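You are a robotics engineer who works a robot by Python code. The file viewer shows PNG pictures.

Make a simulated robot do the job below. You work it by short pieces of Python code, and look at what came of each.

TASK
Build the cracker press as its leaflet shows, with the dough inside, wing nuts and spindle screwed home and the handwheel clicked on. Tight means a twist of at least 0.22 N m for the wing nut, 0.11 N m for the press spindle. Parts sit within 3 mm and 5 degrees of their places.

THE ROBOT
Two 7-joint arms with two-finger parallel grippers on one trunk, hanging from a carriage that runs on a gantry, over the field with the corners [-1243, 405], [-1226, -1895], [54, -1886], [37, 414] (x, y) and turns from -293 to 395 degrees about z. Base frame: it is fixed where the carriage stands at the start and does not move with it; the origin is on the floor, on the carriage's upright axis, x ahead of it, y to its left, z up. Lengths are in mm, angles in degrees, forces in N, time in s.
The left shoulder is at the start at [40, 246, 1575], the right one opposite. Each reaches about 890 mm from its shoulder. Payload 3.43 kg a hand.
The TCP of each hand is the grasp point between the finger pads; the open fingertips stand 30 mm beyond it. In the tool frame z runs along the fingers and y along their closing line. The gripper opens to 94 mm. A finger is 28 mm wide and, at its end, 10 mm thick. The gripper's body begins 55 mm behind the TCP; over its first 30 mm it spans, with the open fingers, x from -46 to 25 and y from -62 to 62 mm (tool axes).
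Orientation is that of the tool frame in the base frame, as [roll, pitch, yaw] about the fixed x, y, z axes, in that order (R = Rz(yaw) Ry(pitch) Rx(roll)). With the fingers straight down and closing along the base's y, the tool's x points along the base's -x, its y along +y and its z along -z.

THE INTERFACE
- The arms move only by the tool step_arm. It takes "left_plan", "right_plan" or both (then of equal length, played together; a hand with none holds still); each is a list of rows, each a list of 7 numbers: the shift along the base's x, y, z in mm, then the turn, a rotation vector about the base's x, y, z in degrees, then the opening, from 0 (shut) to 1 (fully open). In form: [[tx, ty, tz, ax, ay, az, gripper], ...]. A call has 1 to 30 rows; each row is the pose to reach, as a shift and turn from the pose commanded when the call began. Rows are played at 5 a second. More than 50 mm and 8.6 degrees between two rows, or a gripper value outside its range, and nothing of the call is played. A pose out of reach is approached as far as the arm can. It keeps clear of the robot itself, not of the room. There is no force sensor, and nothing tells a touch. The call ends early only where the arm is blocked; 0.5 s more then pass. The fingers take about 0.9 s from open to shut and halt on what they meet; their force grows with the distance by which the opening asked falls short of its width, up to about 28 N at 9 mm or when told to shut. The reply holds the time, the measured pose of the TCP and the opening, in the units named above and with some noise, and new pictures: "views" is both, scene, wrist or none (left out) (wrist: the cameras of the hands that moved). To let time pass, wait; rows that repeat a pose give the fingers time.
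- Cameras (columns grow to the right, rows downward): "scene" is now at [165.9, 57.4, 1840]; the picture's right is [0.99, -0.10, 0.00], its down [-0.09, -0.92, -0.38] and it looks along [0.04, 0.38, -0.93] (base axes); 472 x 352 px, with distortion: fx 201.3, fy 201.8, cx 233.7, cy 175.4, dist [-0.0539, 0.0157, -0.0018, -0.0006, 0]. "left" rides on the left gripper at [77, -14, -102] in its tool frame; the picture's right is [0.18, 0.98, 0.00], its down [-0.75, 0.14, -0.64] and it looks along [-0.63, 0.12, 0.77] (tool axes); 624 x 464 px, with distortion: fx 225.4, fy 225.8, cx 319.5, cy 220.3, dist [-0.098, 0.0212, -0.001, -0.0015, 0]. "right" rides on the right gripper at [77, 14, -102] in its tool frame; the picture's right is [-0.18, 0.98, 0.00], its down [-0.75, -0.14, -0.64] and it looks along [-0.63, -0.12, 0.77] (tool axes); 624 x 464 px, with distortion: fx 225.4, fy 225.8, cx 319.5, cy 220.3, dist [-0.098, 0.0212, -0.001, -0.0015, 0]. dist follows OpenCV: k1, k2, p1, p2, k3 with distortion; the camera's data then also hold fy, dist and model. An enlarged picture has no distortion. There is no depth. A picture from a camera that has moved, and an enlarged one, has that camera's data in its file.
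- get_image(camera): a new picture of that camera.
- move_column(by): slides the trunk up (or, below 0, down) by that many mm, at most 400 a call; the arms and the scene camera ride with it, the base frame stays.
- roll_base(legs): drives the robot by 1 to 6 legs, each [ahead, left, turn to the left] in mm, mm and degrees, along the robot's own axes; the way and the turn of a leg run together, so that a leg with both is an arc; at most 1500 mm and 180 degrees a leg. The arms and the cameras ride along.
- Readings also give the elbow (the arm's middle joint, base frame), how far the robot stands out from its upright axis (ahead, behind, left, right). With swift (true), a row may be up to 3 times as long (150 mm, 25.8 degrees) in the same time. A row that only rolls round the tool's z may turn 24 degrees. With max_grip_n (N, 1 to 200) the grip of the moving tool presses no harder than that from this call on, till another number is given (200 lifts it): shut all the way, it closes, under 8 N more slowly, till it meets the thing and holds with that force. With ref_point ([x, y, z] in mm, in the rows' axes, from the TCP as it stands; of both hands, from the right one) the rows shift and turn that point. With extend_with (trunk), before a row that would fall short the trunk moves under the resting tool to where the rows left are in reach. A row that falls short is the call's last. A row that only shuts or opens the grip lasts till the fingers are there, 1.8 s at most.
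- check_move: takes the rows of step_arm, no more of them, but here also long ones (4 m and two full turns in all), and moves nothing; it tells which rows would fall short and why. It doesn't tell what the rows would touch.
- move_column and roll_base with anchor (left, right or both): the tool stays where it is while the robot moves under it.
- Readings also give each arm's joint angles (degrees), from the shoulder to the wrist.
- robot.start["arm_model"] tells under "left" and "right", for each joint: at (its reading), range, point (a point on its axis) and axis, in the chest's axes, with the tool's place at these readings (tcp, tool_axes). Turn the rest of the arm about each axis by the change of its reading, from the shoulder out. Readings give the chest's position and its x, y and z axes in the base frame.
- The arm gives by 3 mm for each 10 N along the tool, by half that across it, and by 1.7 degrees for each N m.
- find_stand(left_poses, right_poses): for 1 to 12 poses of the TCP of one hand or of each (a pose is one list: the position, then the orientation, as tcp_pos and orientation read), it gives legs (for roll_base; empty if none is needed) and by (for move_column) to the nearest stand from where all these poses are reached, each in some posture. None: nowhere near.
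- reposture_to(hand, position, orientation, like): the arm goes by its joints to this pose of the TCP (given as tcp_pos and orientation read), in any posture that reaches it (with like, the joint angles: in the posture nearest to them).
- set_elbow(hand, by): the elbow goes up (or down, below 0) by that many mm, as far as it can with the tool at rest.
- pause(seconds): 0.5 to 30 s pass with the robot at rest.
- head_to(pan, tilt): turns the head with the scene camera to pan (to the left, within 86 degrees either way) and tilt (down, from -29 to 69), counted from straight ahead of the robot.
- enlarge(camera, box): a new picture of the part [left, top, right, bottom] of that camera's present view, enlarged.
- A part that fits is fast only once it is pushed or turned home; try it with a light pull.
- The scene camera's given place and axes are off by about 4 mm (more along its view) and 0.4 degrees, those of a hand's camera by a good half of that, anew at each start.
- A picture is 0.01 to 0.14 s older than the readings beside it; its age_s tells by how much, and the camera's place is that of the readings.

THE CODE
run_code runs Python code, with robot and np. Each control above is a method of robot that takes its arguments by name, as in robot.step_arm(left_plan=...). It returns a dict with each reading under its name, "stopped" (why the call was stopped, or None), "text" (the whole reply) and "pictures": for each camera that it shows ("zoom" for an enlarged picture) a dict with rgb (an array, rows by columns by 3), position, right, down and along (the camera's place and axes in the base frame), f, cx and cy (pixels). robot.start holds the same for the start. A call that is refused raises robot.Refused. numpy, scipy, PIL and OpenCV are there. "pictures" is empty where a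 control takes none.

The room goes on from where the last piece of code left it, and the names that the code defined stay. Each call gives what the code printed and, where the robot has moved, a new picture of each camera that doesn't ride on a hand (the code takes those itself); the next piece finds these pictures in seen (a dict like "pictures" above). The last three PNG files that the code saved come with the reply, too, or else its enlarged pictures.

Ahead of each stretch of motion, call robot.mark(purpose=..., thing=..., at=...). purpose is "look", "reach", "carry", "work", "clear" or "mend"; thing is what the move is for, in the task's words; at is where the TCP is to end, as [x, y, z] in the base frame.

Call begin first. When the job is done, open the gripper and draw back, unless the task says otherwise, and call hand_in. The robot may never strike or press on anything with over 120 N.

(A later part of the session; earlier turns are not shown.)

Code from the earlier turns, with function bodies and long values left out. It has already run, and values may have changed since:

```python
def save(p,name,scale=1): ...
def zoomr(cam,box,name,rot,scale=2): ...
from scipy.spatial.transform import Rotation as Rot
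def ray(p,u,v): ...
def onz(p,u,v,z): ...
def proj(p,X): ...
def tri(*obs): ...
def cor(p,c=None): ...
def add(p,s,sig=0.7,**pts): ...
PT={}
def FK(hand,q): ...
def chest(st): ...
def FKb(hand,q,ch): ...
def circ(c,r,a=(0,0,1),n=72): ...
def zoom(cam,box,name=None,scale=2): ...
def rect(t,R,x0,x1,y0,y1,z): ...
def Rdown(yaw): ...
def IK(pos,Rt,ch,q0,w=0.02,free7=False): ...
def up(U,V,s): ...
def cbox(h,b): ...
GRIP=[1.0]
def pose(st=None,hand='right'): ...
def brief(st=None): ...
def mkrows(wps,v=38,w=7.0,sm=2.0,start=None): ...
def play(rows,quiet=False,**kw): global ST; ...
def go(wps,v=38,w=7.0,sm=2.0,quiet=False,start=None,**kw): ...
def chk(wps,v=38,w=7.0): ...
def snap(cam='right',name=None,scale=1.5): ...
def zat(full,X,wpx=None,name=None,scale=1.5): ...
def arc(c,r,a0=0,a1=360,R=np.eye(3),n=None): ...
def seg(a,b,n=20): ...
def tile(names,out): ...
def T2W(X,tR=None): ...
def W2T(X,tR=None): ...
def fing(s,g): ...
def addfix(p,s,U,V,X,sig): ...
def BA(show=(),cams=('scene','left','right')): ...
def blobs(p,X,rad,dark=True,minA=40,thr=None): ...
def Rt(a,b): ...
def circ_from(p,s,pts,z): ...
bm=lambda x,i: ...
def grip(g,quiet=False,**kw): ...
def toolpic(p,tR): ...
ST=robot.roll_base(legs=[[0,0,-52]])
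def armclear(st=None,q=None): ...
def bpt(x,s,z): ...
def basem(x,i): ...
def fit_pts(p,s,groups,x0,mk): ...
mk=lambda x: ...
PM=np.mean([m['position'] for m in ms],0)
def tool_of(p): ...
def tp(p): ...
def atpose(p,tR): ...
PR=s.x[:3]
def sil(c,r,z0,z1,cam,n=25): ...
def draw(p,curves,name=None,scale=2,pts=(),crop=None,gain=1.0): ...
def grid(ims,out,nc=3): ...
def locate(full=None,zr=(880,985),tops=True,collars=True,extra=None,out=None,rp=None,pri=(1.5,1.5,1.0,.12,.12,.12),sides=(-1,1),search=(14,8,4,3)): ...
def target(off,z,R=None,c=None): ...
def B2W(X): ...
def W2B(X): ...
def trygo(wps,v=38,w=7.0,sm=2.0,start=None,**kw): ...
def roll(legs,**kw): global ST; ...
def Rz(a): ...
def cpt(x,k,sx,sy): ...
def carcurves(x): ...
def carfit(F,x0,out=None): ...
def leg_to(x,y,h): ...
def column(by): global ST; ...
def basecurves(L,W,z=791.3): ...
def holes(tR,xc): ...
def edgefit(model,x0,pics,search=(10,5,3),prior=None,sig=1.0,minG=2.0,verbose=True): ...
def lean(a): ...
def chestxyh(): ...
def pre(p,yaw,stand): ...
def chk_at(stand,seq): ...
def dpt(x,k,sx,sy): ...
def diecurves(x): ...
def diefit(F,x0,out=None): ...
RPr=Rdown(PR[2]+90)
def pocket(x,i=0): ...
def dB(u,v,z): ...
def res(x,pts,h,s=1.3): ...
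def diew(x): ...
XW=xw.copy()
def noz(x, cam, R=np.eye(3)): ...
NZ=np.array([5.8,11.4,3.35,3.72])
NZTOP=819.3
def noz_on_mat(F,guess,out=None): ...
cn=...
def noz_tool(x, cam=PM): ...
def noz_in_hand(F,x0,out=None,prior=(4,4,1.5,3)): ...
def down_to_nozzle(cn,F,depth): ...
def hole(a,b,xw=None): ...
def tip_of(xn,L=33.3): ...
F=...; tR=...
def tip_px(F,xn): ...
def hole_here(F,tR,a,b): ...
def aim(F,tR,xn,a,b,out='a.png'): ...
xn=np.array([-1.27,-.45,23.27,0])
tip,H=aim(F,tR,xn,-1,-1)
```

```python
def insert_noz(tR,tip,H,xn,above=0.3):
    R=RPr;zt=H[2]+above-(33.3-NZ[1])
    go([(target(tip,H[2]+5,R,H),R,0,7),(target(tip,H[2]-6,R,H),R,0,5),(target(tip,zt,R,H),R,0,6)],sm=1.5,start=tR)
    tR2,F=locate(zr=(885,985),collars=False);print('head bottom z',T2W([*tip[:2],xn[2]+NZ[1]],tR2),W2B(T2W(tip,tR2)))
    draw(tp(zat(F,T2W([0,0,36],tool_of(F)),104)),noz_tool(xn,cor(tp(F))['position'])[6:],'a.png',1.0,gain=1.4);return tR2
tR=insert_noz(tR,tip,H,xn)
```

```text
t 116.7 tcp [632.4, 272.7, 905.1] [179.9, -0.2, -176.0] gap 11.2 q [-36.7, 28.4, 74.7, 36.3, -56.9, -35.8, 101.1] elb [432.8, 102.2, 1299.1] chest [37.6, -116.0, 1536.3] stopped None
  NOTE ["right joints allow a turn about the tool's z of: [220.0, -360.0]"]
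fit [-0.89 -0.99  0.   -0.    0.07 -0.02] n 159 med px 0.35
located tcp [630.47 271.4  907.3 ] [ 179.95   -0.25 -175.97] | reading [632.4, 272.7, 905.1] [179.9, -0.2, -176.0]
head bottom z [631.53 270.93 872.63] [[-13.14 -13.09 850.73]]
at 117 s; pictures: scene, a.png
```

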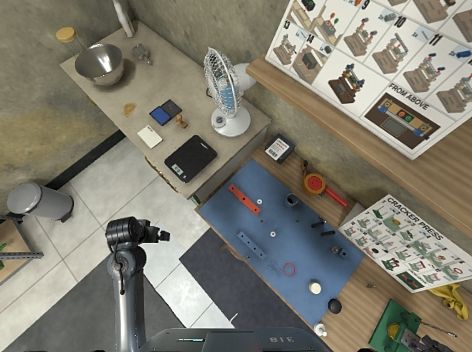

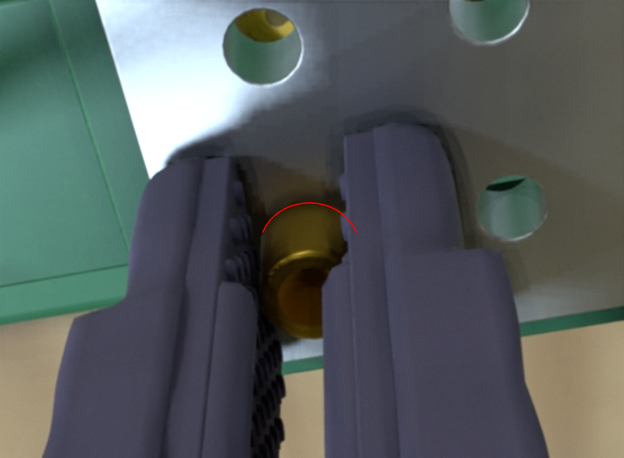

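```python
def release_noz(g=.21):
    robot.mark(purpose='clear',thing='nozzle',at=[float(v) for v in pose()[0]+[0,0,40]])
    play([[0,0,0,0,0,0,g]],quiet=True,max_grip_n=16)
    t,R=pose();go([((t[0],t[1],948),RPr,g)],v=22,quiet=True)
    tR,F=locate(zr=(890,985),collars=False);Pd=atpose(zat(F,B2W([0,0,876])[0],130),tR)
    draw(Pd,[arc(hole(a,b)+[0,0,11.4],3.72) for a in(-1,1) for b in(-1,1)],'c.png',1.1,gain=1.3);return tR,F
release_noz()
robot.mark(purpose='reach',thing='second nozzle',at=[13,354,842])
if trygo([((520,278,950),None,.28),((200,280,950),Rdown(212),.28),((35,335,935),Rdown(228),.28),((13,354,872),Rdown(230),.28,26)]):
    F=snap('right');cn=noz_on_mat(F,PT['n3'],'b.png');print(cn,tool_of(F)[0])
```

```text
fit [-0.47 -0.53  0.67  0.17 -0.02 -0.19] n 197 med px 0.4
located tcp [629.38 271.14 947.36] [ 180.      0.33 -176.21] | reading [629.4, 271.4, 947.3] [-179.8, 0.2, -175.9]
t 123.6 tcp [13.5, 355.7, 872.5] [179.8, 0.1, -130.1] gap 26.3 q [-6.7, 14.0, 1.3, 78.5, -38.6, -67.3, 121.6] elb [247.3, 141.2, 1205.9] chest [37.5, -116.1, 1536.0] stopped None
  NOTE ["right joints allow a turn about the tool's z of: [130.0, -360.0]"]
fit [ 12.9  353.84] n 111 med px 0.27
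[ 12.9  353.84 819.3 ] [ 13.07 353.04 870.71]
at 124 s; pictures: scene, c.png, b.png
```

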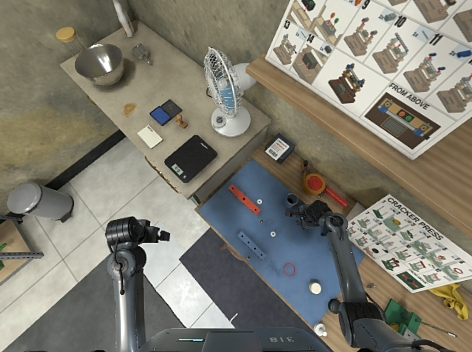

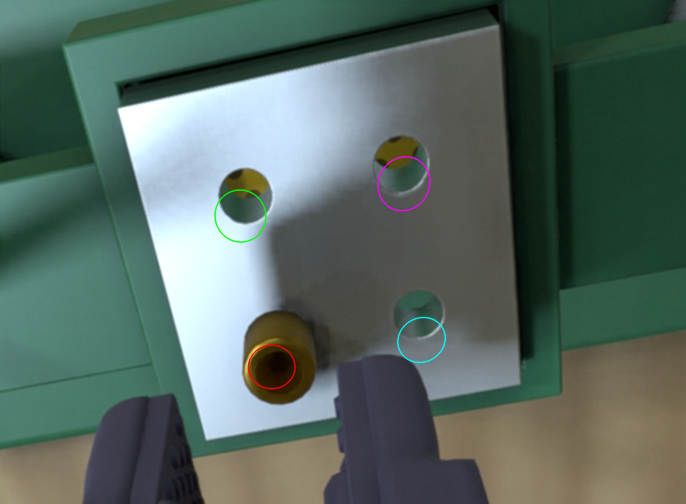

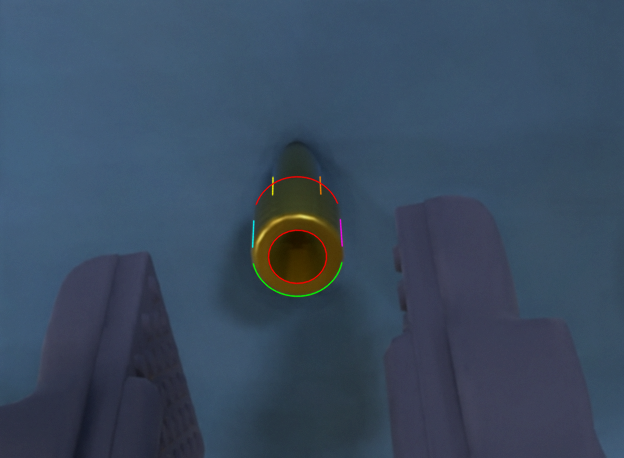

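```python
def take_and_carry(cn,F,depth,via,a,b,name):
    global xn,tR,tip,H
    xn=down_to_nozzle(cn,F,depth)
    if abs(xn[1])>1.3 or abs(xn[0])>5:
        t,R=pose();go([(t+R@[xn[0]*.8,xn[1],0],R,None)],v=3,sm=1);xn=noz_in_hand(snap('right'),[0,0,xn[2],0],'a.png',prior=(4,4,.5,.01))
    grip(0,max_grip_n=16)
    if not 9<ST['right_finger_gap']<13: print('BAD GRIP');return False
    xn[1]=-.45;tip,_,_=tip_px(snap('right'),xn)
    H=hole(a,b);t,R=pose();T=target(tip,887,RPr,H)
    robot.mark(purpose='carry',thing=name,at=[float(T[0]),float(T[1]),906])
    if not trygo([(t+[0,0,45],None,0,24)]+via+[((520,275,962),RPr,0),(T+[0,0,12],RPr,0,26),(T,RPr,0,10)]): return False
    tR,F=locate(zr=(890,985),collars=False);tip,H=aim(F,tR,xn,a,b,'b.png');return True
take_and_carry(cn,F,8,[((30,325,945),Rdown(228),0),((200,285,960),Rdown(212),0)],-1,1,'second nozzle')
```

```text
t 125.0 tcp [12.1, 355.1, 844.2] [-179.9, -0.1, -129.8] gap 23.9 q [-4.5, 15.1, -2.8, 71.9, -33.6, -62.6, 119.0] elb [241.7, 151.3, 1206.0] chest [37.5, -116.0, 1536.0] stopped None
  NOTE ["right joints allow a turn about the tool's z of: [130.0, -360.0]"]
fit [-0.86 -0.36 23.43 -0.  ] n 115 med px 0.49
t 126.1 tcp [11.9, 355.0, 844.3] [-179.9, -0.1, -129.8] gap 10.9 q [-4.5, 15.1, -2.8, 71.9, -33.6, -62.6, 119.0] elb [241.7, 151.3, 1206.0] chest [37.5, -116.1, 1536.0] stopped None
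  NOTE ["right joints allow a turn about the tool's z of: [130.0, -360.0]"]
t 131.2 tcp [606.5, 269.1, 941.7] [179.7, -0.1, -175.8] gap 10.9 q [-42.7, 22.5, 72.2, 55.2, -65.2, -36.1, 117.0] elb [431.5, 59.9, 1307.4] chest [37.8, -115.0, 1537.2] stopped None
  NOTE ["right joints allow a turn about the tool's z of: [240.0, -320.0]"]
fit [-1.4  -0.15  1.01  0.06  0.05 -0.01] n 152 med px 0.47
located tcp [606.11 268.68 940.54] [ 179.77   -0.05 -175.83] | reading [606.5, 269.1, 941.7] [179.7, -0.1, -175.8]
tip tool [-0.53 -0.59 56.73] tip press [[-13.93  11.85 883.81]] hole [[-13.21  11.57 871.6 ]] model hole [[-13.24  12.06 871.6 ]]
at 131 s; pictures: scene, a.png, b.png
```

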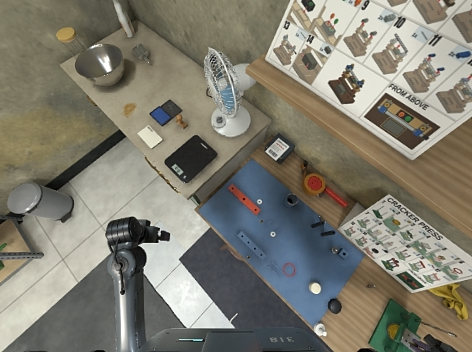

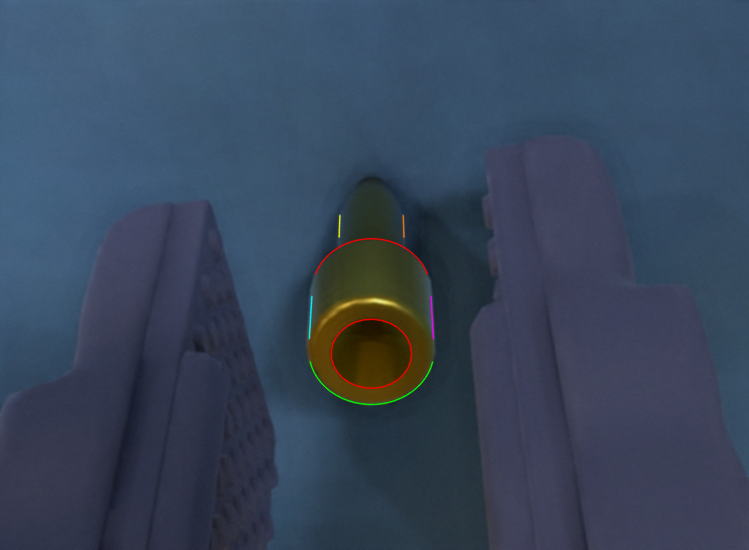

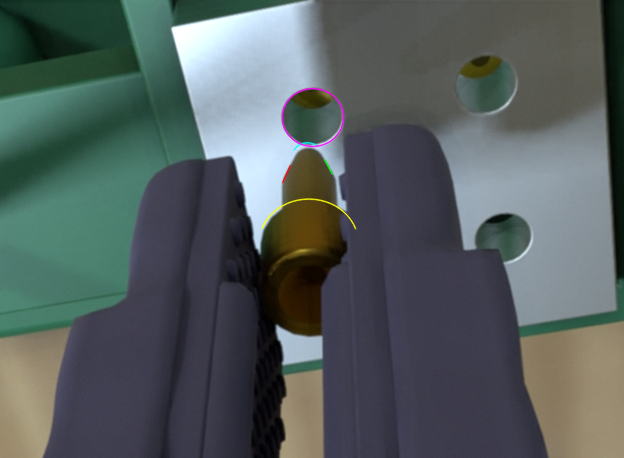

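```python
tip[0]-=0.4
tR=insert_noz(tR,tip,H,xn)
```

```text
t 133.2 tcp [607.0, 271.0, 909.2] [-179.7, 0.2, -176.0] gap 10.9 q [-39.8, 24.7, 68.8, 47.3, -59.0, -34.2, 111.7] elb [433.8, 75.4, 1301.4] chest [37.8, -115.0, 1537.2] stopped None
  NOTE ["right joints allow a turn about the tool's z of: [230.0, -360.0]"]
fit [-2.57 -0.41 -0.    0.    0.03 -0.01] n 133 med px 0.27
located tcp [606.72 270.76 910.04] [-179.83    0.26 -175.9 ] | reading [607.0, 271.0, 909.2] [-179.7, 0.2, -176.0]
head bottom z [607.85 270.14 875.22] [[-12.3   10.39 853.32]]
at 133 s; pictures: scene, a.png
```

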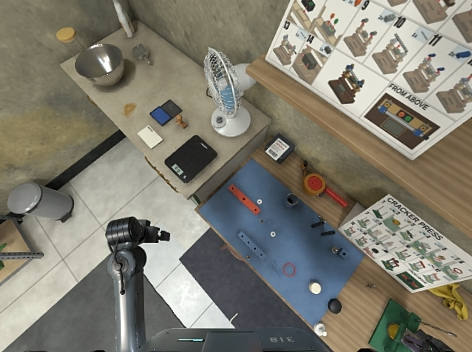

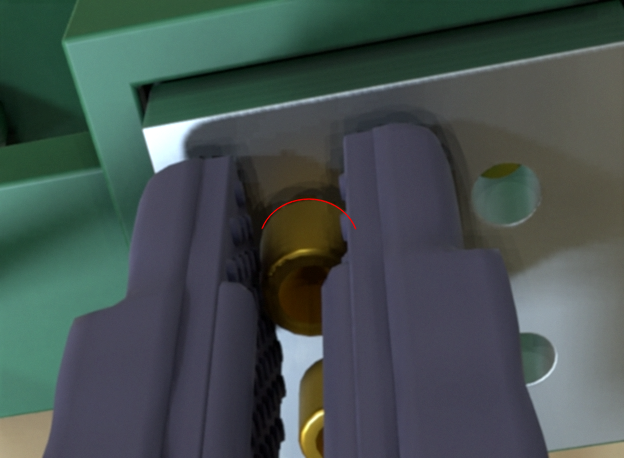

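```python
play([[0,0,-1.5,0,0,0,0],[0,0,-2.8,0,0,0,0]],quiet=True)
release_noz()
robot.mark(purpose='reach',thing='third nozzle',at=[-112,232,843])
if trygo([((520,278,950),None,.28),((200,285,945),Rdown(212),.28),((-70,245,915),Rdown(245),.28),((-112,232,872),Rdown(250),.28,26)]):
    F=snap('right');cn=noz_on_mat(F,PT['n1'],'b.png');print(cn,tool_of(F)[0])
```

```text
fit [-2.08 -0.07 -0.19  0.06  0.09  0.  ] n 154 med px 0.49
located tcp [606.23 268.41 945.07] [-179.92   -0.3  -175.81] | reading [607.0, 270.5, 946.0] [180.0, -0.3, -175.8]
t 141.2 tcp [-111.3, 230.8, 871.7] [179.8, 0.1, -110.2] gap 25.5 q [0.5, 11.8, -27.3, 77.6, -31.9, -69.7, 123.1] elb [201.6, 146.0, 1200.4] chest [37.2, -114.7, 1535.3] stopped None
  NOTE ["right joints allow a turn about the tool's z of: [130.0, -360.0]"]
fit [-110.76  233.53] n 109 med px 0.26
[-110.76  233.53  819.3 ] [-110.59  231.78  871.6 ]
at 141 s; pictures: scene, c.png, b.png
```

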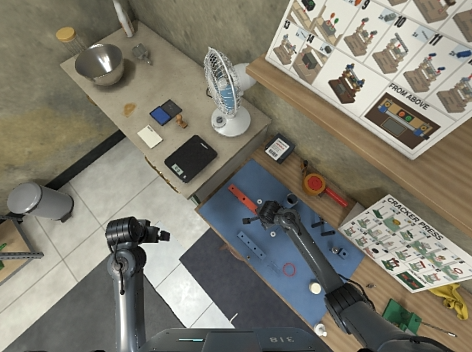

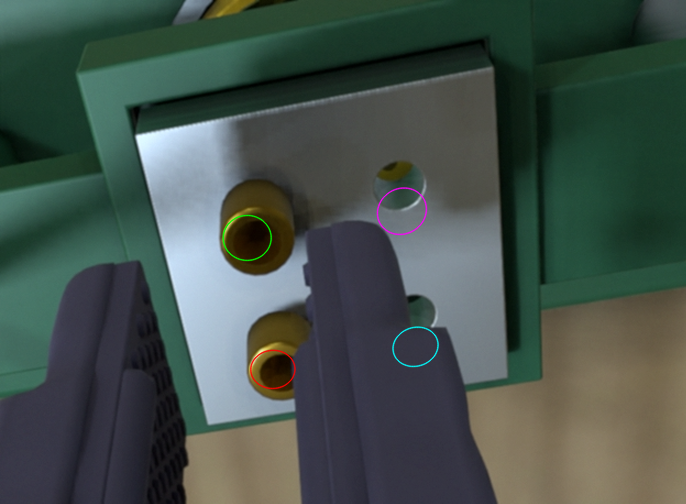

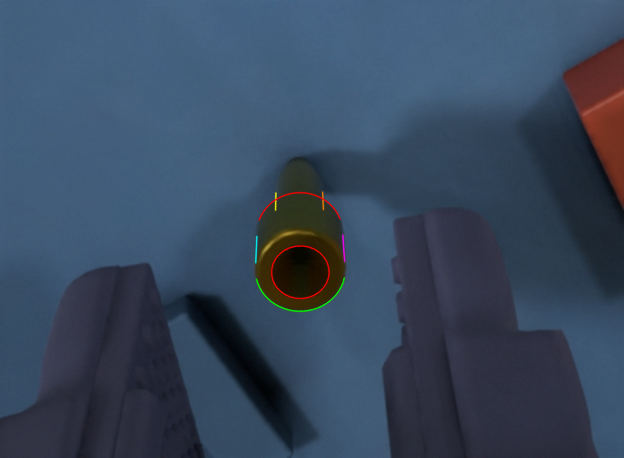

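```python
take_and_carry(cn,F,7,[((-60,250,935),Rdown(243),0),((200,290,955),Rdown(212),0)],1,-1,'third nozzle')
```

```text
t 142.7 tcp [-113.6, 233.6, 844.1] [179.9, 0.2, -110.3] gap 23.8 q [3.1, 11.7, -30.7, 70.6, -27.8, -64.7, 121.2] elb [189.7, 157.2, 1204.0] chest [37.1, -114.7, 1535.3] stopped None
  NOTE ["right joints allow a turn about the tool's z of: [120.0, -360.0]"]
fit [ 0.57 -0.88 24.53 -0.  ] n 115 med px 0.49
t 144.4 tcp [-113.4, 233.6, 843.9] [179.9, 0.2, -110.3] gap 10.8 q [3.1, 11.7, -30.7, 70.6, -27.8, -64.7, 121.2] elb [191.2, 154.0, 1202.2] chest [37.1, -114.7, 1535.3] stopped None
  NOTE ["right joints allow a turn about the tool's z of: [120.0, -360.0]"]
t 150.3 tcp [630.3, 295.8, 946.7] [180.0, -0.2, -175.7] gap 10.8 q [-42.9, 31.0, 68.5, 44.4, -64.3, -30.7, 116.4] elb [450.0, 99.8, 1328.5] chest [37.1, -114.7, 1535.2] stopped None
  NOTE ["right joints allow a turn about the tool's z of: [230.0, -330.0]"]
fit [-0.49 -1.05  0.63  0.05  0.1  -0.  ] n 220 med px 0.27
located tcp [629.61 295.13 947.24] [ 179.94   -0.32 -175.55] | reading [630.3, 295.8, 946.7] [180.0, -0.2, -175.7]
tip tool [ 0.5  -0.67 57.83] tip press [[ 10.51 -12.19 889.42]] hole [[ 11.57 -13.53 871.6 ]] model hole [[ 10.7 -12.  871.6]]
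at 150 s; pictures: scene, a.png, b.png
```

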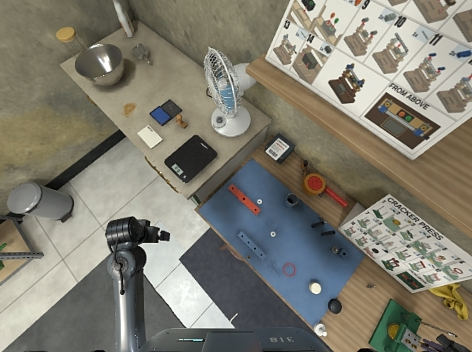

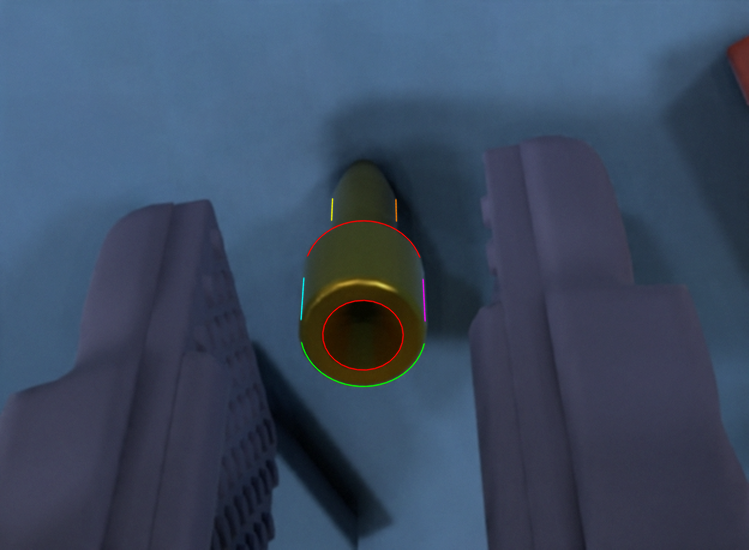

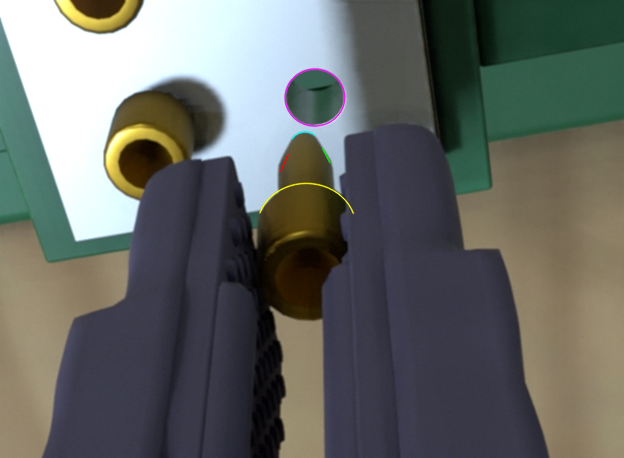

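```python
XW[0]+=0.85;XW[1]-=1.4
tR=insert_noz(tR,tip,H,xn,above=5.3)
```

```text
t 152.3 tcp [631.2, 296.5, 911.7] [-179.6, 0.0, -176.1] gap 10.8 q [-37.9, 34.5, 64.3, 32.2, -57.6, -27.9, 109.4] elb [442.1, 130.5, 1320.3] chest [37.1, -114.6, 1535.2] stopped None
  NOTE ["right joints allow a turn about the tool's z of: [220.0, -360.0]"]
fit [-2.02 -0.35 -0.    0.04  0.03  0.02] n 160 med px 0.26
located tcp [630.65 295.85 910.09] [-179.6    -0.04 -176.07] | reading [631.2, 296.5, 911.7] [-179.6, 0.0, -176.1]
head bottom z [630.19 294.89 874.17] [[ 10.69 -13.55 852.27]]
at 152 s; pictures: scene, a.png
```

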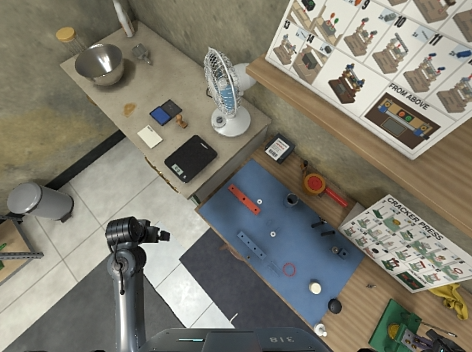

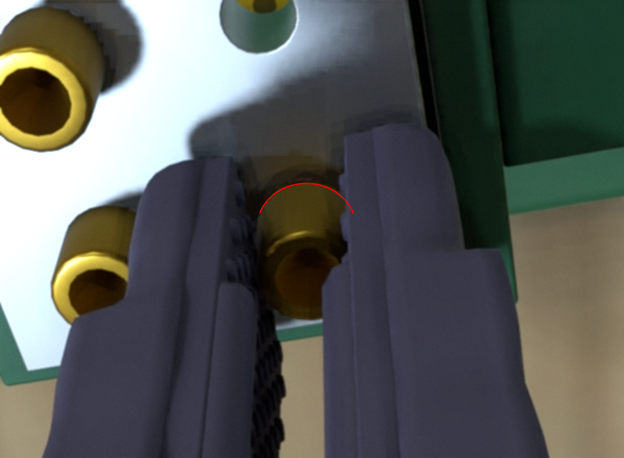

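```python
play([[0,0,1.0,0,0,0,0]],quiet=True)
release_noz(.165)
robot.mark(purpose='reach',thing='fourth nozzle',at=[-45,69,843])
if trygo([((520,285,950),None,.28),((200,280,945),Rdown(212),.28),((0,180,920),Rdown(245),.28),((-45,69,872),Rdown(262),.28,26)]):
    F=snap('right');cn=noz_on_mat(F,PT['n2'],'b.png');print(cn,tool_of(F)[0])
```

```text
fit [-0.93  0.48  0.78  0.25  0.02 -0.42] n 211 med px 0.73
located tcp [631.55 295.8  948.84] [ 179.48    0.25 -176.03] | reading [632.5, 296.4, 948.6] [179.8, 0.2, -175.6]
t 160.1 tcp [-45.3, 68.1, 871.5] [-179.7, -0.2, -98.3] gap 25.8 q [-9.2, 20.2, -52.1, 92.3, -14.7, -70.3, 121.5] elb [273.2, 129.0, 1211.0] chest [37.2, -114.7, 1535.8] stopped None
  NOTE ["right joints allow a turn about the tool's z of: [130.0, -360.0]"]
fit [-45.42  66.85] n 115 med px 0.46
[-45.42  66.85 819.3 ] [-47.06  67.   869.94]
at 160 s; pictures: scene, c.png, b.png
```

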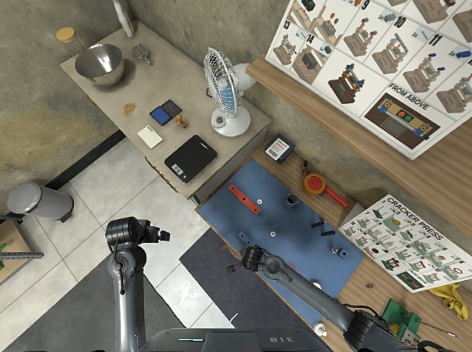

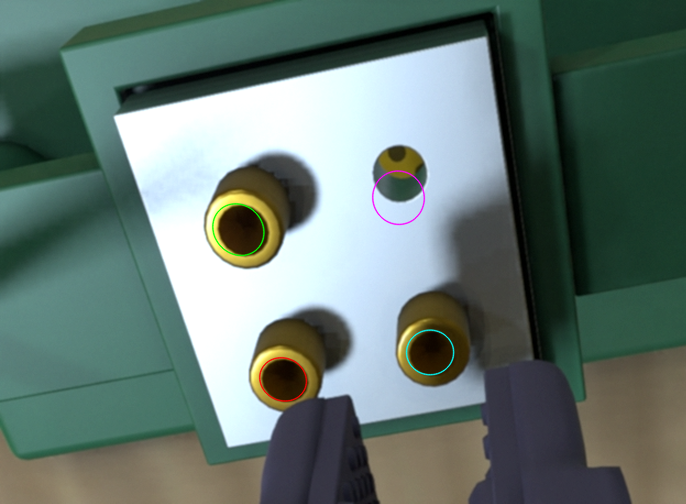

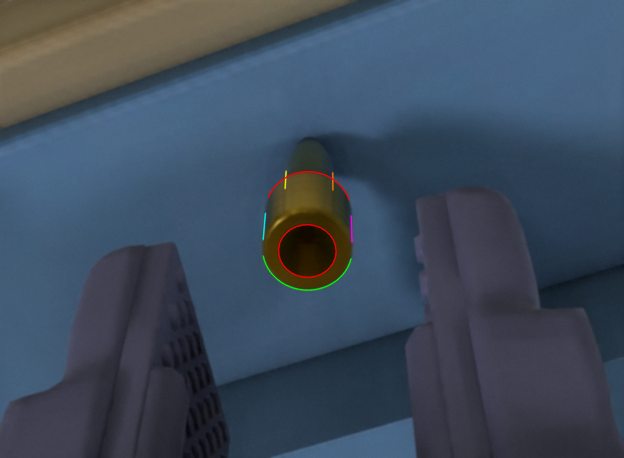

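```python
take_and_carry(cn,F,6.8,[((0,180,935),Rdown(245),0),((200,285,955),Rdown(212),0)],1,1,'fourth nozzle')
```

```text
t 161.5 tcp [-43.1, 67.2, 842.7] [179.6, -0.1, -98.3] gap 23.7 q [-6.7, 20.3, -55.8, 86.6, -13.1, -65.0, 123.0] elb [266.2, 137.9, 1207.4] chest [37.1, -114.7, 1535.5] stopped None
  NOTE ["right joints allow a turn about the tool's z of: [130.0, -360.0]"]
fit [-0.34  1.44 24.4  -0.  ] n 115 med px 0.49
t 162.4 tcp [-46.1, 69.4, 842.0] [179.5, -0.1, -98.3] gap 23.7 q [-6.5, 20.0, -55.6, 86.2, -13.2, -64.9, 122.9] elb [262.1, 135.4, 1208.0] chest [37.0, -114.7, 1535.5] stopped None
  NOTE ["right joints allow a turn about the tool's z of: [130.0, -360.0]"]
fit [-0.17 -1.17 23.79  0.  ] n 115 med px 0.27
t 163.9 tcp [-45.2, 69.3, 844.3] [179.6, -0.1, -98.3] gap 10.9 q [-6.6, 20.1, -55.6, 86.3, -13.2, -64.9, 122.8] elb [264.3, 139.5, 1207.8] chest [37.1, -114.7, 1535.5] stopped None
  NOTE ["right joints allow a turn about the tool's z of: [130.0, -360.0]"]
t 169.8 tcp [606.3, 294.1, 944.0] [-179.9, 0.0, -175.9] gap 0.0 q [-41.6, 26.1, 70.6, 52.7, -65.6, -36.0, 119.0] elb [440.0, 77.2, 1312.1] chest [37.4, -114.1, 1535.5] stopped None
  NOTE ["right joints allow a turn about the tool's z of: [240.0, -330.0]"]
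fit [-1.75  0.44  0.14 -0.04 -0.02  0.08] n 171 med px 0.54
located tcp [604.53 293.45 942.49] [-179.85   -0.1  -175.79] | reading [606.3, 294.1, 944.0] [-179.9, 0.0, -175.9]
tip tool [-0.62 -0.76 57.09] tip press [[ 10.34  11.61 885.4 ]] hole [[ 10.51  11.12 871.6 ]] model hole [[ 11.61  10.6  871.6 ]]
at 170 s; pictures: scene, a.png, b.png
```

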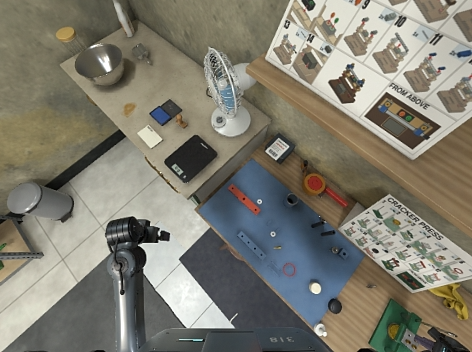

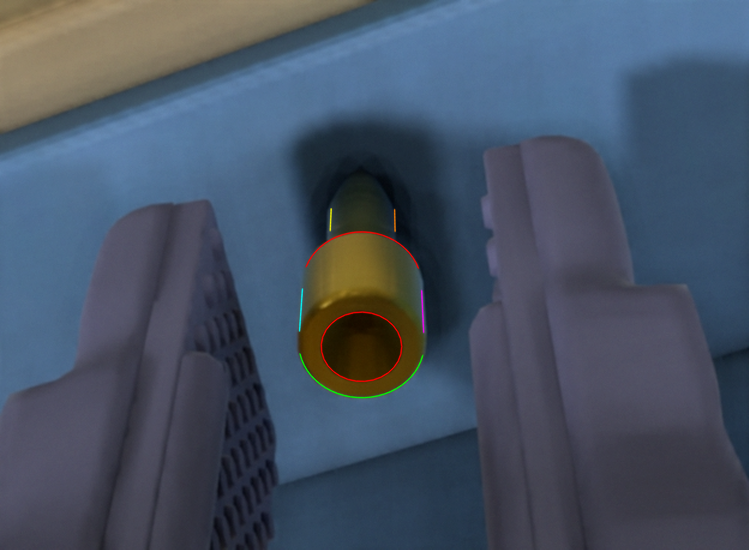

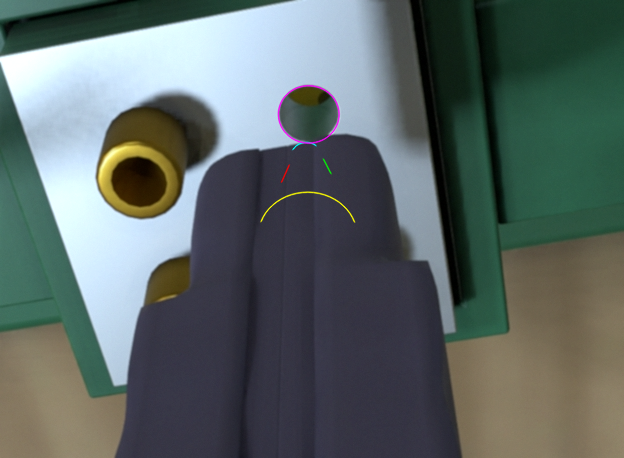

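```python
S=snap('scene');Z=zoom('scene',[240,218,319,277],'a.png',2.4);Zall=zoom('scene',[210,170,390,345],'b.png',2.4)
```

```text
at 170 s; pictures: a.png, b.png
```

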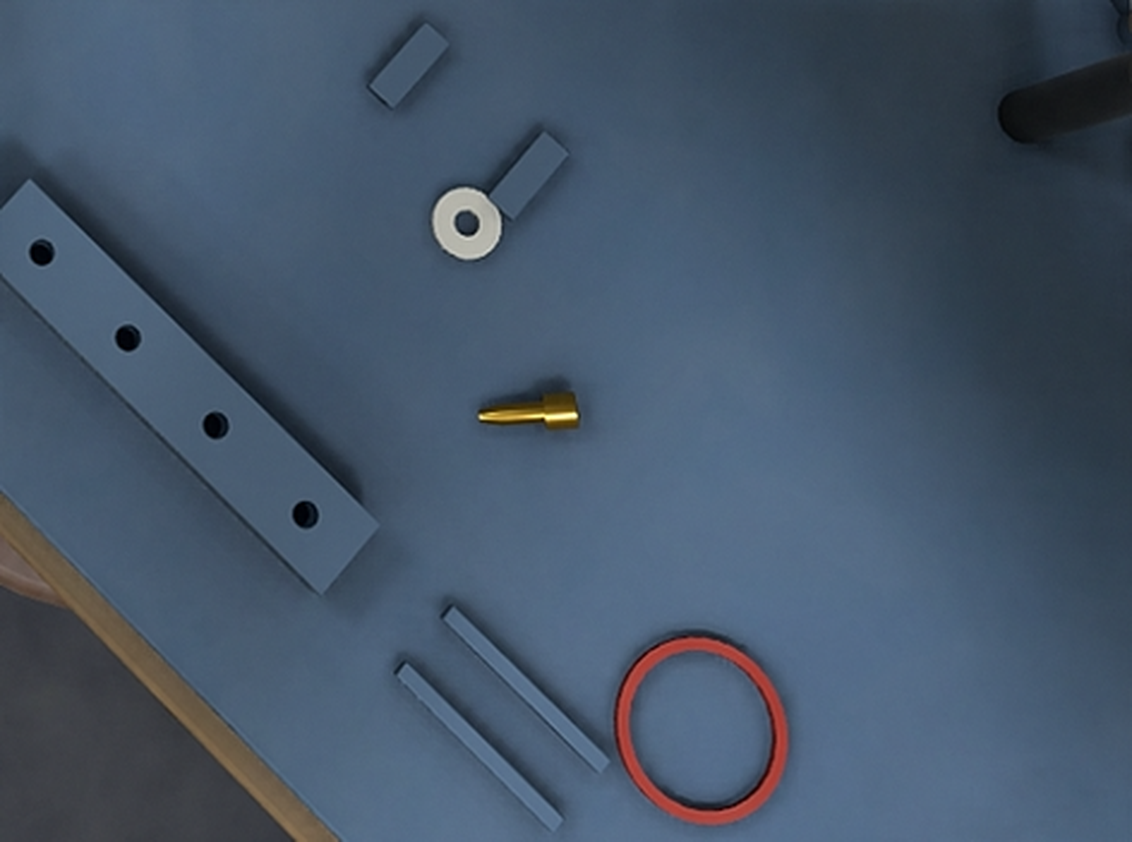

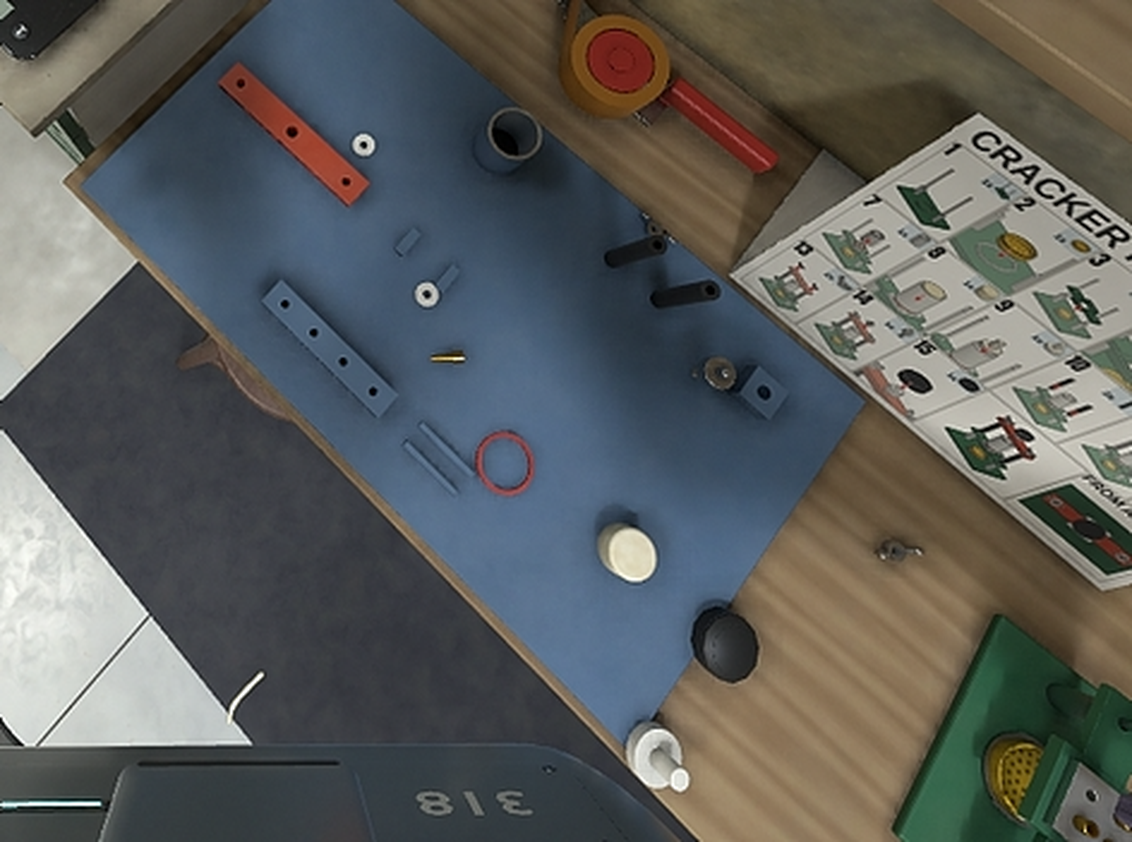

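```python
hc=onz(cor(Z),*up(562,410,2.4),791.3);tc=onz(cor(Z),*up(480,416,2.4),788);print(hc,tc,np.linalg.norm(hc-tc))
yawN=np.degrees(np.arctan2(*(hc-tc)[[1,0]]));print(yawN)
def Rpitch(yaw,p):  # tool pointing toward 'yaw', p degrees up from straight down, camera on top
    return Rz(yaw)@Rot.from_euler('y',-p,degrees=True).as_matrix()@Rdown(0)
print(Rpitch(4,82))
pk=hc+Rz(yawN)@[8,0,0]
w1=[((520,285,955),None,.3),((300,265,940),Rdown(250),.3),((120,220,915),Rdown(330),.3),((pk[0],pk[1],862),Rdown(yawN),.3)]
chk(w1)
H=hole(1,1);Rh=Rpitch(PR[2]-90,82)
w2=w1+[((pk[0],pk[1],817),None,.3),((pk[0],pk[1],880),None,.3),((250,255,930),Rpitch(25,20),0),((450,275,940),Rpitch(10,55),0),(H+[-25,0,45],Rh,0),(H+[-25,0,18],Rh,0)]
rows=mkrows(w2);print(len(rows));idx=np.linspace(1,len(rows)-1,30).astype(int);print(idx)
print(robot.check_move(right_plan=[rows[i] for i in idx])['text'])
```

```text
[ 31.69 205.47 791.3 ] [ 13.25 184.77 788.  ] 27.912429063729764
48.304876307803646
[[ 0.14  0.07  0.99]
 [ 0.01 -1.    0.07]
 [ 0.99  0.   -0.14]]
30 right hand would fall short: row 25, 26, 27, 28, 29, 30 (row 25: the arm would meet the robot's body; short by 2.0 mm and 112.0 degrees; another posture of the arm reaches the last pose; with extend_with the robot looks for a place from which the rows are in reach)
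56
[ 1  2  4  6  8 10 12 14 15 17 19 21 23 25 27 28 30 32 34 36 38 40 41 43 45 47 49 51 53 55]
right hand would fall short: row 17, 18, 19, 20, 21, 22, 23, 24, 25, 26, 27, 28, 29, 30 (row 17: the arm would meet the robot's body; short by 5.0 mm and 104.0 degrees; another posture of the arm reaches the last pose; with extend_with the robot looks for a place from which the rows are in reach)
at 170 s; pictures: scene
```

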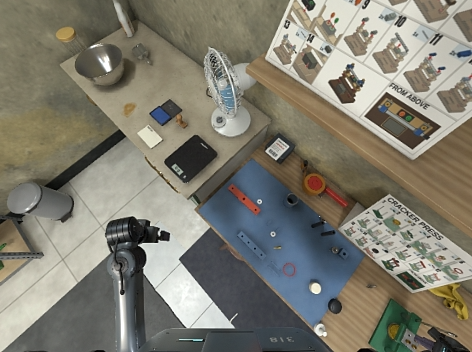

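```python
def test(w,label=''):
    rows=mkrows(w);n=len(rows);idx=np.arange(n) if n<=30 else np.linspace(1,n-1,30).astype(int)
    tx=robot.check_move(right_plan=[rows[i] for i in idx])['text']
    import re
    m=re.search(r'\(row (\d+)',tx)
    if m:
        r=rows[idx[int(m.group(1))-1]];t,R=pose();print(label,'FAIL at',(t+r[:3]).round(),Rot.from_matrix(Rot.from_rotvec(np.radians(r[3:6])).as_matrix()@R).as_euler('xyz',degrees=True).round(),tx[tx.index('(row'):][:200])
    else: print(label,n,tx)
test(w1,'a')
test([((520,285,955),None,.3),((200,285,945),Rdown(230),.3),((60,240,915),Rdown(300),.3),((pk[0],pk[1],862),Rdown(yawN),.3)],'b')
test([((520,285,955),None,.3),((300,290,950),Rdown(290),.3),((150,290,945),Rdown(350),.3),((pk[0],pk[1],862),Rdown(yawN),.3)],'c')
test([((520,285,955),None,.3),((200,285,945),Rdown(212),.3),((pk[0],pk[1],862),Rdown(260),.3),((pk[0],pk[1],862),Rdown(yawN),.3)],'d')
```

```text
a FAIL at [ 81. 216. 890.] [180.   0.   7.] (row 25: the arm would meet the robot's body; short by 2.0 mm and 112.0 degrees; another posture of the arm reaches the last pose; with extend_with the robot looks for a place from which the rows are 
b FAIL at [ 46. 222. 882.] [180.   0.   7.] (row 25: the arm would meet the robot's body; short by 1.0 mm and 109.0 degrees; another posture of the arm reaches the last pose; with extend_with the robot looks for a place from which the rows are 
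c FAIL at [117. 267. 921.] [180.   0.   7.] (row 25: the arm would meet the robot's body; short by 6.0 mm and 115.0 degrees; another posture of the arm reaches the last pose; with extend_with the robot looks for a place from which the rows are 
d FAIL at [ 37. 211. 862.] [180.   0.   7.] (row 25: the arm would meet the robot's body; short by 0.0 mm and 110.0 degrees; another posture of the arm reaches the last pose; with extend_with the robot looks for a place from which the rows are
at 170 s; pictures: scene
```

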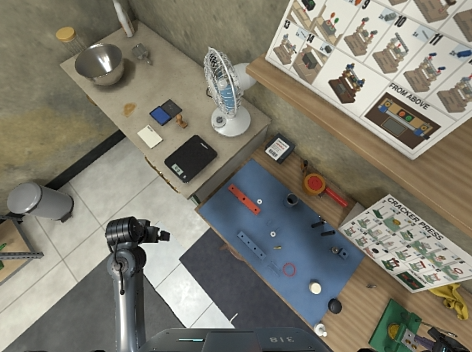

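```python
def unwrap(rows):
    prev=np.zeros(3);out=[]
    for r in rows:
        v=np.array(r[3:6]);a=np.linalg.norm(v)
        if a>1e-6:
            c=[v/a*(a+k*360) for k in(-2,-1,0,1,2)];v=min(c,key=lambda u:np.linalg.norm(u-prev))
        prev=v;out.append([float(x) for x in (*r[:3],*v,r[6])])
    return out
_mk=mkrows
def mkrows(wps,v=38,w=7.0,sm=2.0,start=None): return unwrap(_mk(wps,v,w,sm,start))
def play(rows,quiet=False,**kw):
    global ST
    off=np.zeros(3);Ro=np.eye(3);first=True
    while rows:
        k=len(rows) if len(rows)<=30 else (len(rows)+1)//2 if len(rows)<=60 else 30
        ch,rows=rows[:k],rows[k:]
        rr=ch if first else unwrap([[*(np.array(r[:3])-off),*np.degrees(Rot.from_matrix(Rot.from_rotvec(np.radians(r[3:6])).as_matrix()@Ro.T).as_rotvec()),r[6]] for r in ch])
        ST=robot.step_arm(right_plan=[[float(x) for x in r] for r in rr],**kw);first=False
        off=np.array(ch[-1][:3]);Ro=Rot.from_rotvec(np.radians(ch[-1][3:6])).as_matrix();GRIP[0]=ch[-1][6]
        if ST['stopped']: break
    if not quiet: brief()
    return ST
test(w1,'a');test(w2,'full')
```

```text
a 37 every row is in reach
full 56 every row is in reach
at 170 s; pictures: scene
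```

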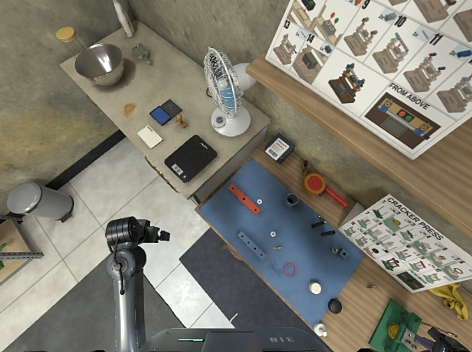

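```python
robot.mark(purpose='mend',thing='fallen fourth nozzle',at=[float(pk[0]),float(pk[1]),816])
if trygo([((520,285,955),None,.3),((330,270,945),Rdown(262),.3),((150,235,920),Rdown(340),.3),((pk[0],pk[1],858),Rdown(yawN),.3)],w=8.2):
    F=snap('right');NL=zat(F,(hc+tc)/2,104,'a.png',1.6)
```

```text
t 176.9 tcp [37.5, 213.0, 855.7] [179.7, 0.1, 48.5] gap 28.0 q [-8.2, 35.0, -39.3, 90.9, -37.8, -55.0, -13.9] elb [324.1, 202.1, 1249.0] chest [37.4, -114.2, 1535.5] stopped None
  NOTE ["right joints allow a turn about the tool's z of: [180.0, -230.0]"]
at 177 s; pictures: scene, a.png
```

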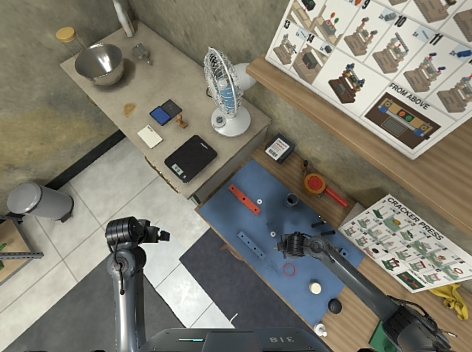

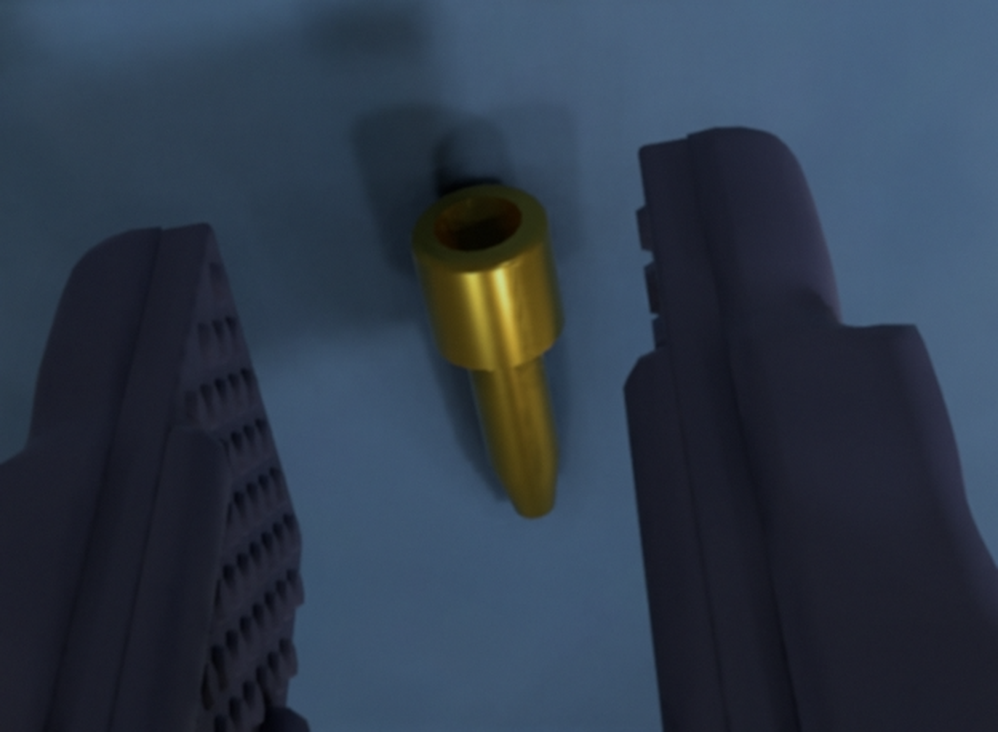

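```python
def axisframe(n):
    n=np.array(n,float);n/=np.linalg.norm(n);z=-n;a=np.cross([0,1,0.],z) if abs(z[1])<.9 else np.cross([1.,0,0],z);a/=np.linalg.norm(a);return np.stack([a,np.cross(z,a),z],1)
def noz_gen(c,n,cam,L=33.3):
    R=axisframe(n);cl=(cam-c)@R;a=np.degrees(np.arctan2(cl[1],cl[0]));O=np.zeros(3)
    cs=[arc(O,NZ[3],n=30),arc([0,0,-.4],NZ[0],a+100,a+260)]+sil(O,NZ[0],-2,-10,cl,10)+sil(O,NZ[2],-16,-25,cl,10)+[arc([0,0,-NZ[1]],NZ[0],a-70,a+70),arc([0,0,-L],2.0,a-50,a+50,n=10)]
    return [k@R.T+c for k in cs]
nv=lambda y,p:Rz(y)@np.array([-np.cos(np.radians(p)),0,-np.sin(np.radians(p))])
cam=cor(NL)['position']
c=onz(cor(NL),*up(478,222,1.6),792)
for p0 in (0,8):
    xl=edgefit(lambda x,i:noz_gen(x[:3],nv(x[3],x[4]),cam),[*c,yawN,p0],[NL],search=(14,8,4,3),prior=[5,5,3,10,6],minG=1)
draw(NL,noz_gen(xl[:3],nv(xl[3],xl[4]),cam),'a.png',1.6,gain=1.3,crop=(300,100,750,600))
print(tool_of(F)[0])
```

```text
fit [ 33.62 206.31 791.56  47.98   9.59] n 129 med px 0.26
fit [ 33.62 206.31 791.56  47.97   9.61] n 129 med px 0.26
[ 36.98 211.24 855.1 ]
at 177 s; pictures: a.png
```

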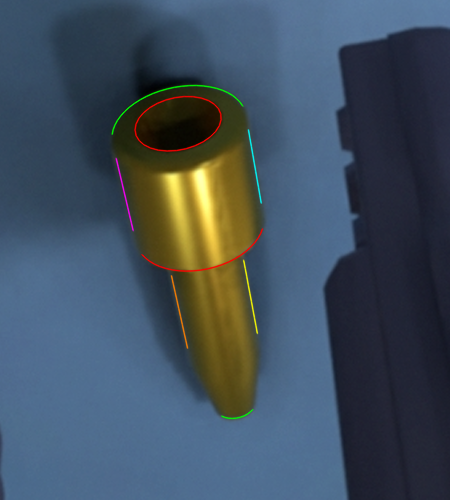

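```python
n_=nv(xl[3],xl[4]);hcen=xl[:3]+5.7*n_;Rg=Rdown(xl[3])
T=np.array([hcen[0],hcen[1],783.9+30-0.8])+Rz(xl[3])@[6.5,0,0];print(T)
go([(T+[0,0,8],Rg,.25,16),(T,Rg,.25,5)],start=tool_of(F))
F=snap('right');P_=tp(zat(F,T2W([-12,0,24],tool_of(F)),104));cam=cor(P_)['position']
nt=lambda y,p:Rz(y)@np.array([-np.cos(np.radians(p)),0,np.sin(np.radians(p))])
xt=edgefit(lambda x,i:noz_gen(x[:3],nt(x[3],x[4]),cam),[-.9,0,22.5,0,9.6],[P_],search=(18,10,4,3),prior=[5,5,2,3,.5],minG=1)
draw(P_,noz_gen(xt[:3],nt(xt[3],xt[4]),cam),'a.png',1.2,gain=1.4)
```

```text
[ 34.21 206.96 813.1 ]
t 178.3 tcp [33.6, 208.7, 818.6] [-179.9, 0.0, 48.0] gap 24.3 q [-5.4, 32.3, -44.1, 82.5, -30.2, -51.0, -18.7] elb [303.3, 194.7, 1232.8] chest [37.7, -114.0, 1535.8] stopped None
  NOTE ["right joints allow a turn about the tool's z of: [170.0, -230.0]"]
fit [-4.45  0.7  29.96 -0.39 10.04] n 119 med px 0.77
at 178 s; pictures: scene, a.png
```

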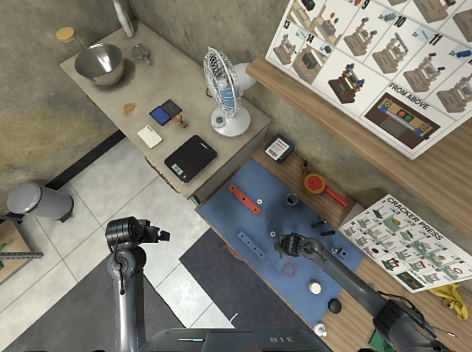

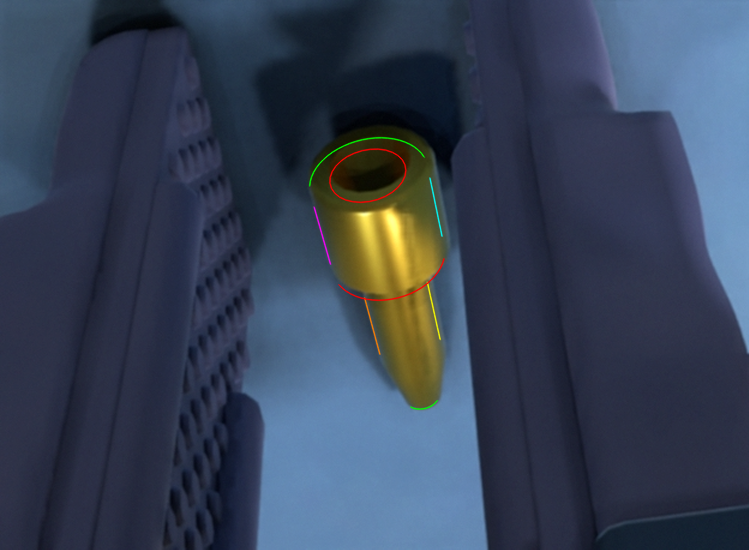

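```python
for z0 in (22.5,26):
    c=onz(cor(P_),*up(373,165,1.2),z0)
    xt=edgefit(lambda x,i:noz_gen(x[:3],nt(x[3],x[4]),cam),[*c,0,9.6],[P_],search=(10,6,4,3),prior=[5,5,4,3,.5],minG=1)
draw(P_,noz_gen(xt[:3],nt(xt[3],xt[4]),cam),'a.png',1.2,gain=1.4)
print(tool_of(F)[0],T2W(xt[:3],tool_of(F)))
```

```text
fit [-0.54  1.62 25.45  0.48  9.73] n 128 med px 0.27
fit [-0.55  1.61 25.47  0.46  9.72] n 128 med px 0.28
[ 33.5  206.72 819.4 ] [ 34.29 205.25 793.92]
at 178 s; pictures: a.png
```

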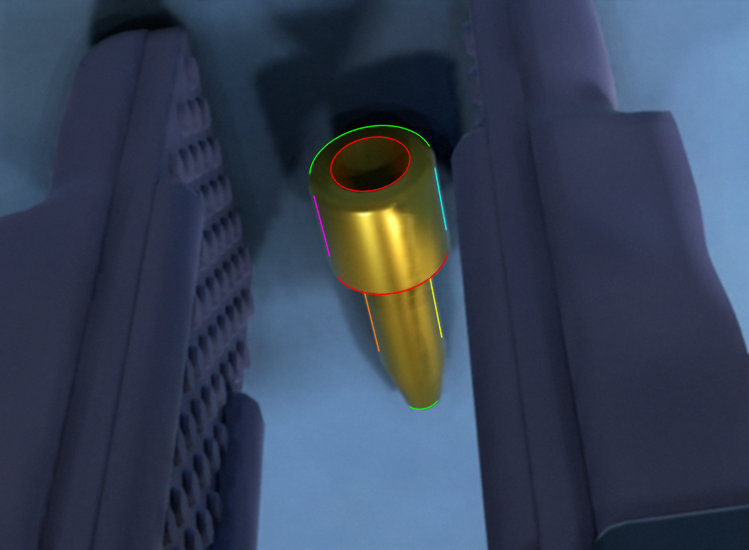

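```python
play([[0,0,3.5,0,0,0,.25]])
F=snap('right');P_=tp(zat(F,T2W([-12,0,24],tool_of(F)),104))
xt2=edgefit(lambda x,i:noz_gen(x[:3],nt(x[3],x[4]),cam),xt,[P_],search=(10,6,4,3),prior=[5,5,4,3,.5],minG=1)
draw(P_,noz_gen(xt[:3],nt(xt[3],xt[4]),cam),'a.png',1.0,gain=1.4)
```

```text
t 178.7 tcp [33.7, 208.6, 818.6] [-179.9, 0.0, 48.0] gap 24.0 q [-5.6, 32.4, -44.0, 82.7, -30.2, -51.0, -18.6] elb [304.8, 196.1, 1235.3] chest [37.4, -114.0, 1535.3] stopped None
  NOTE ["right joints allow a turn about the tool's z of: [170.0, -230.0]"]
fit [-0.54  1.5  25.45  0.22  9.74] n 128 med px 0.26
at 179 s; pictures: scene, a.png
```

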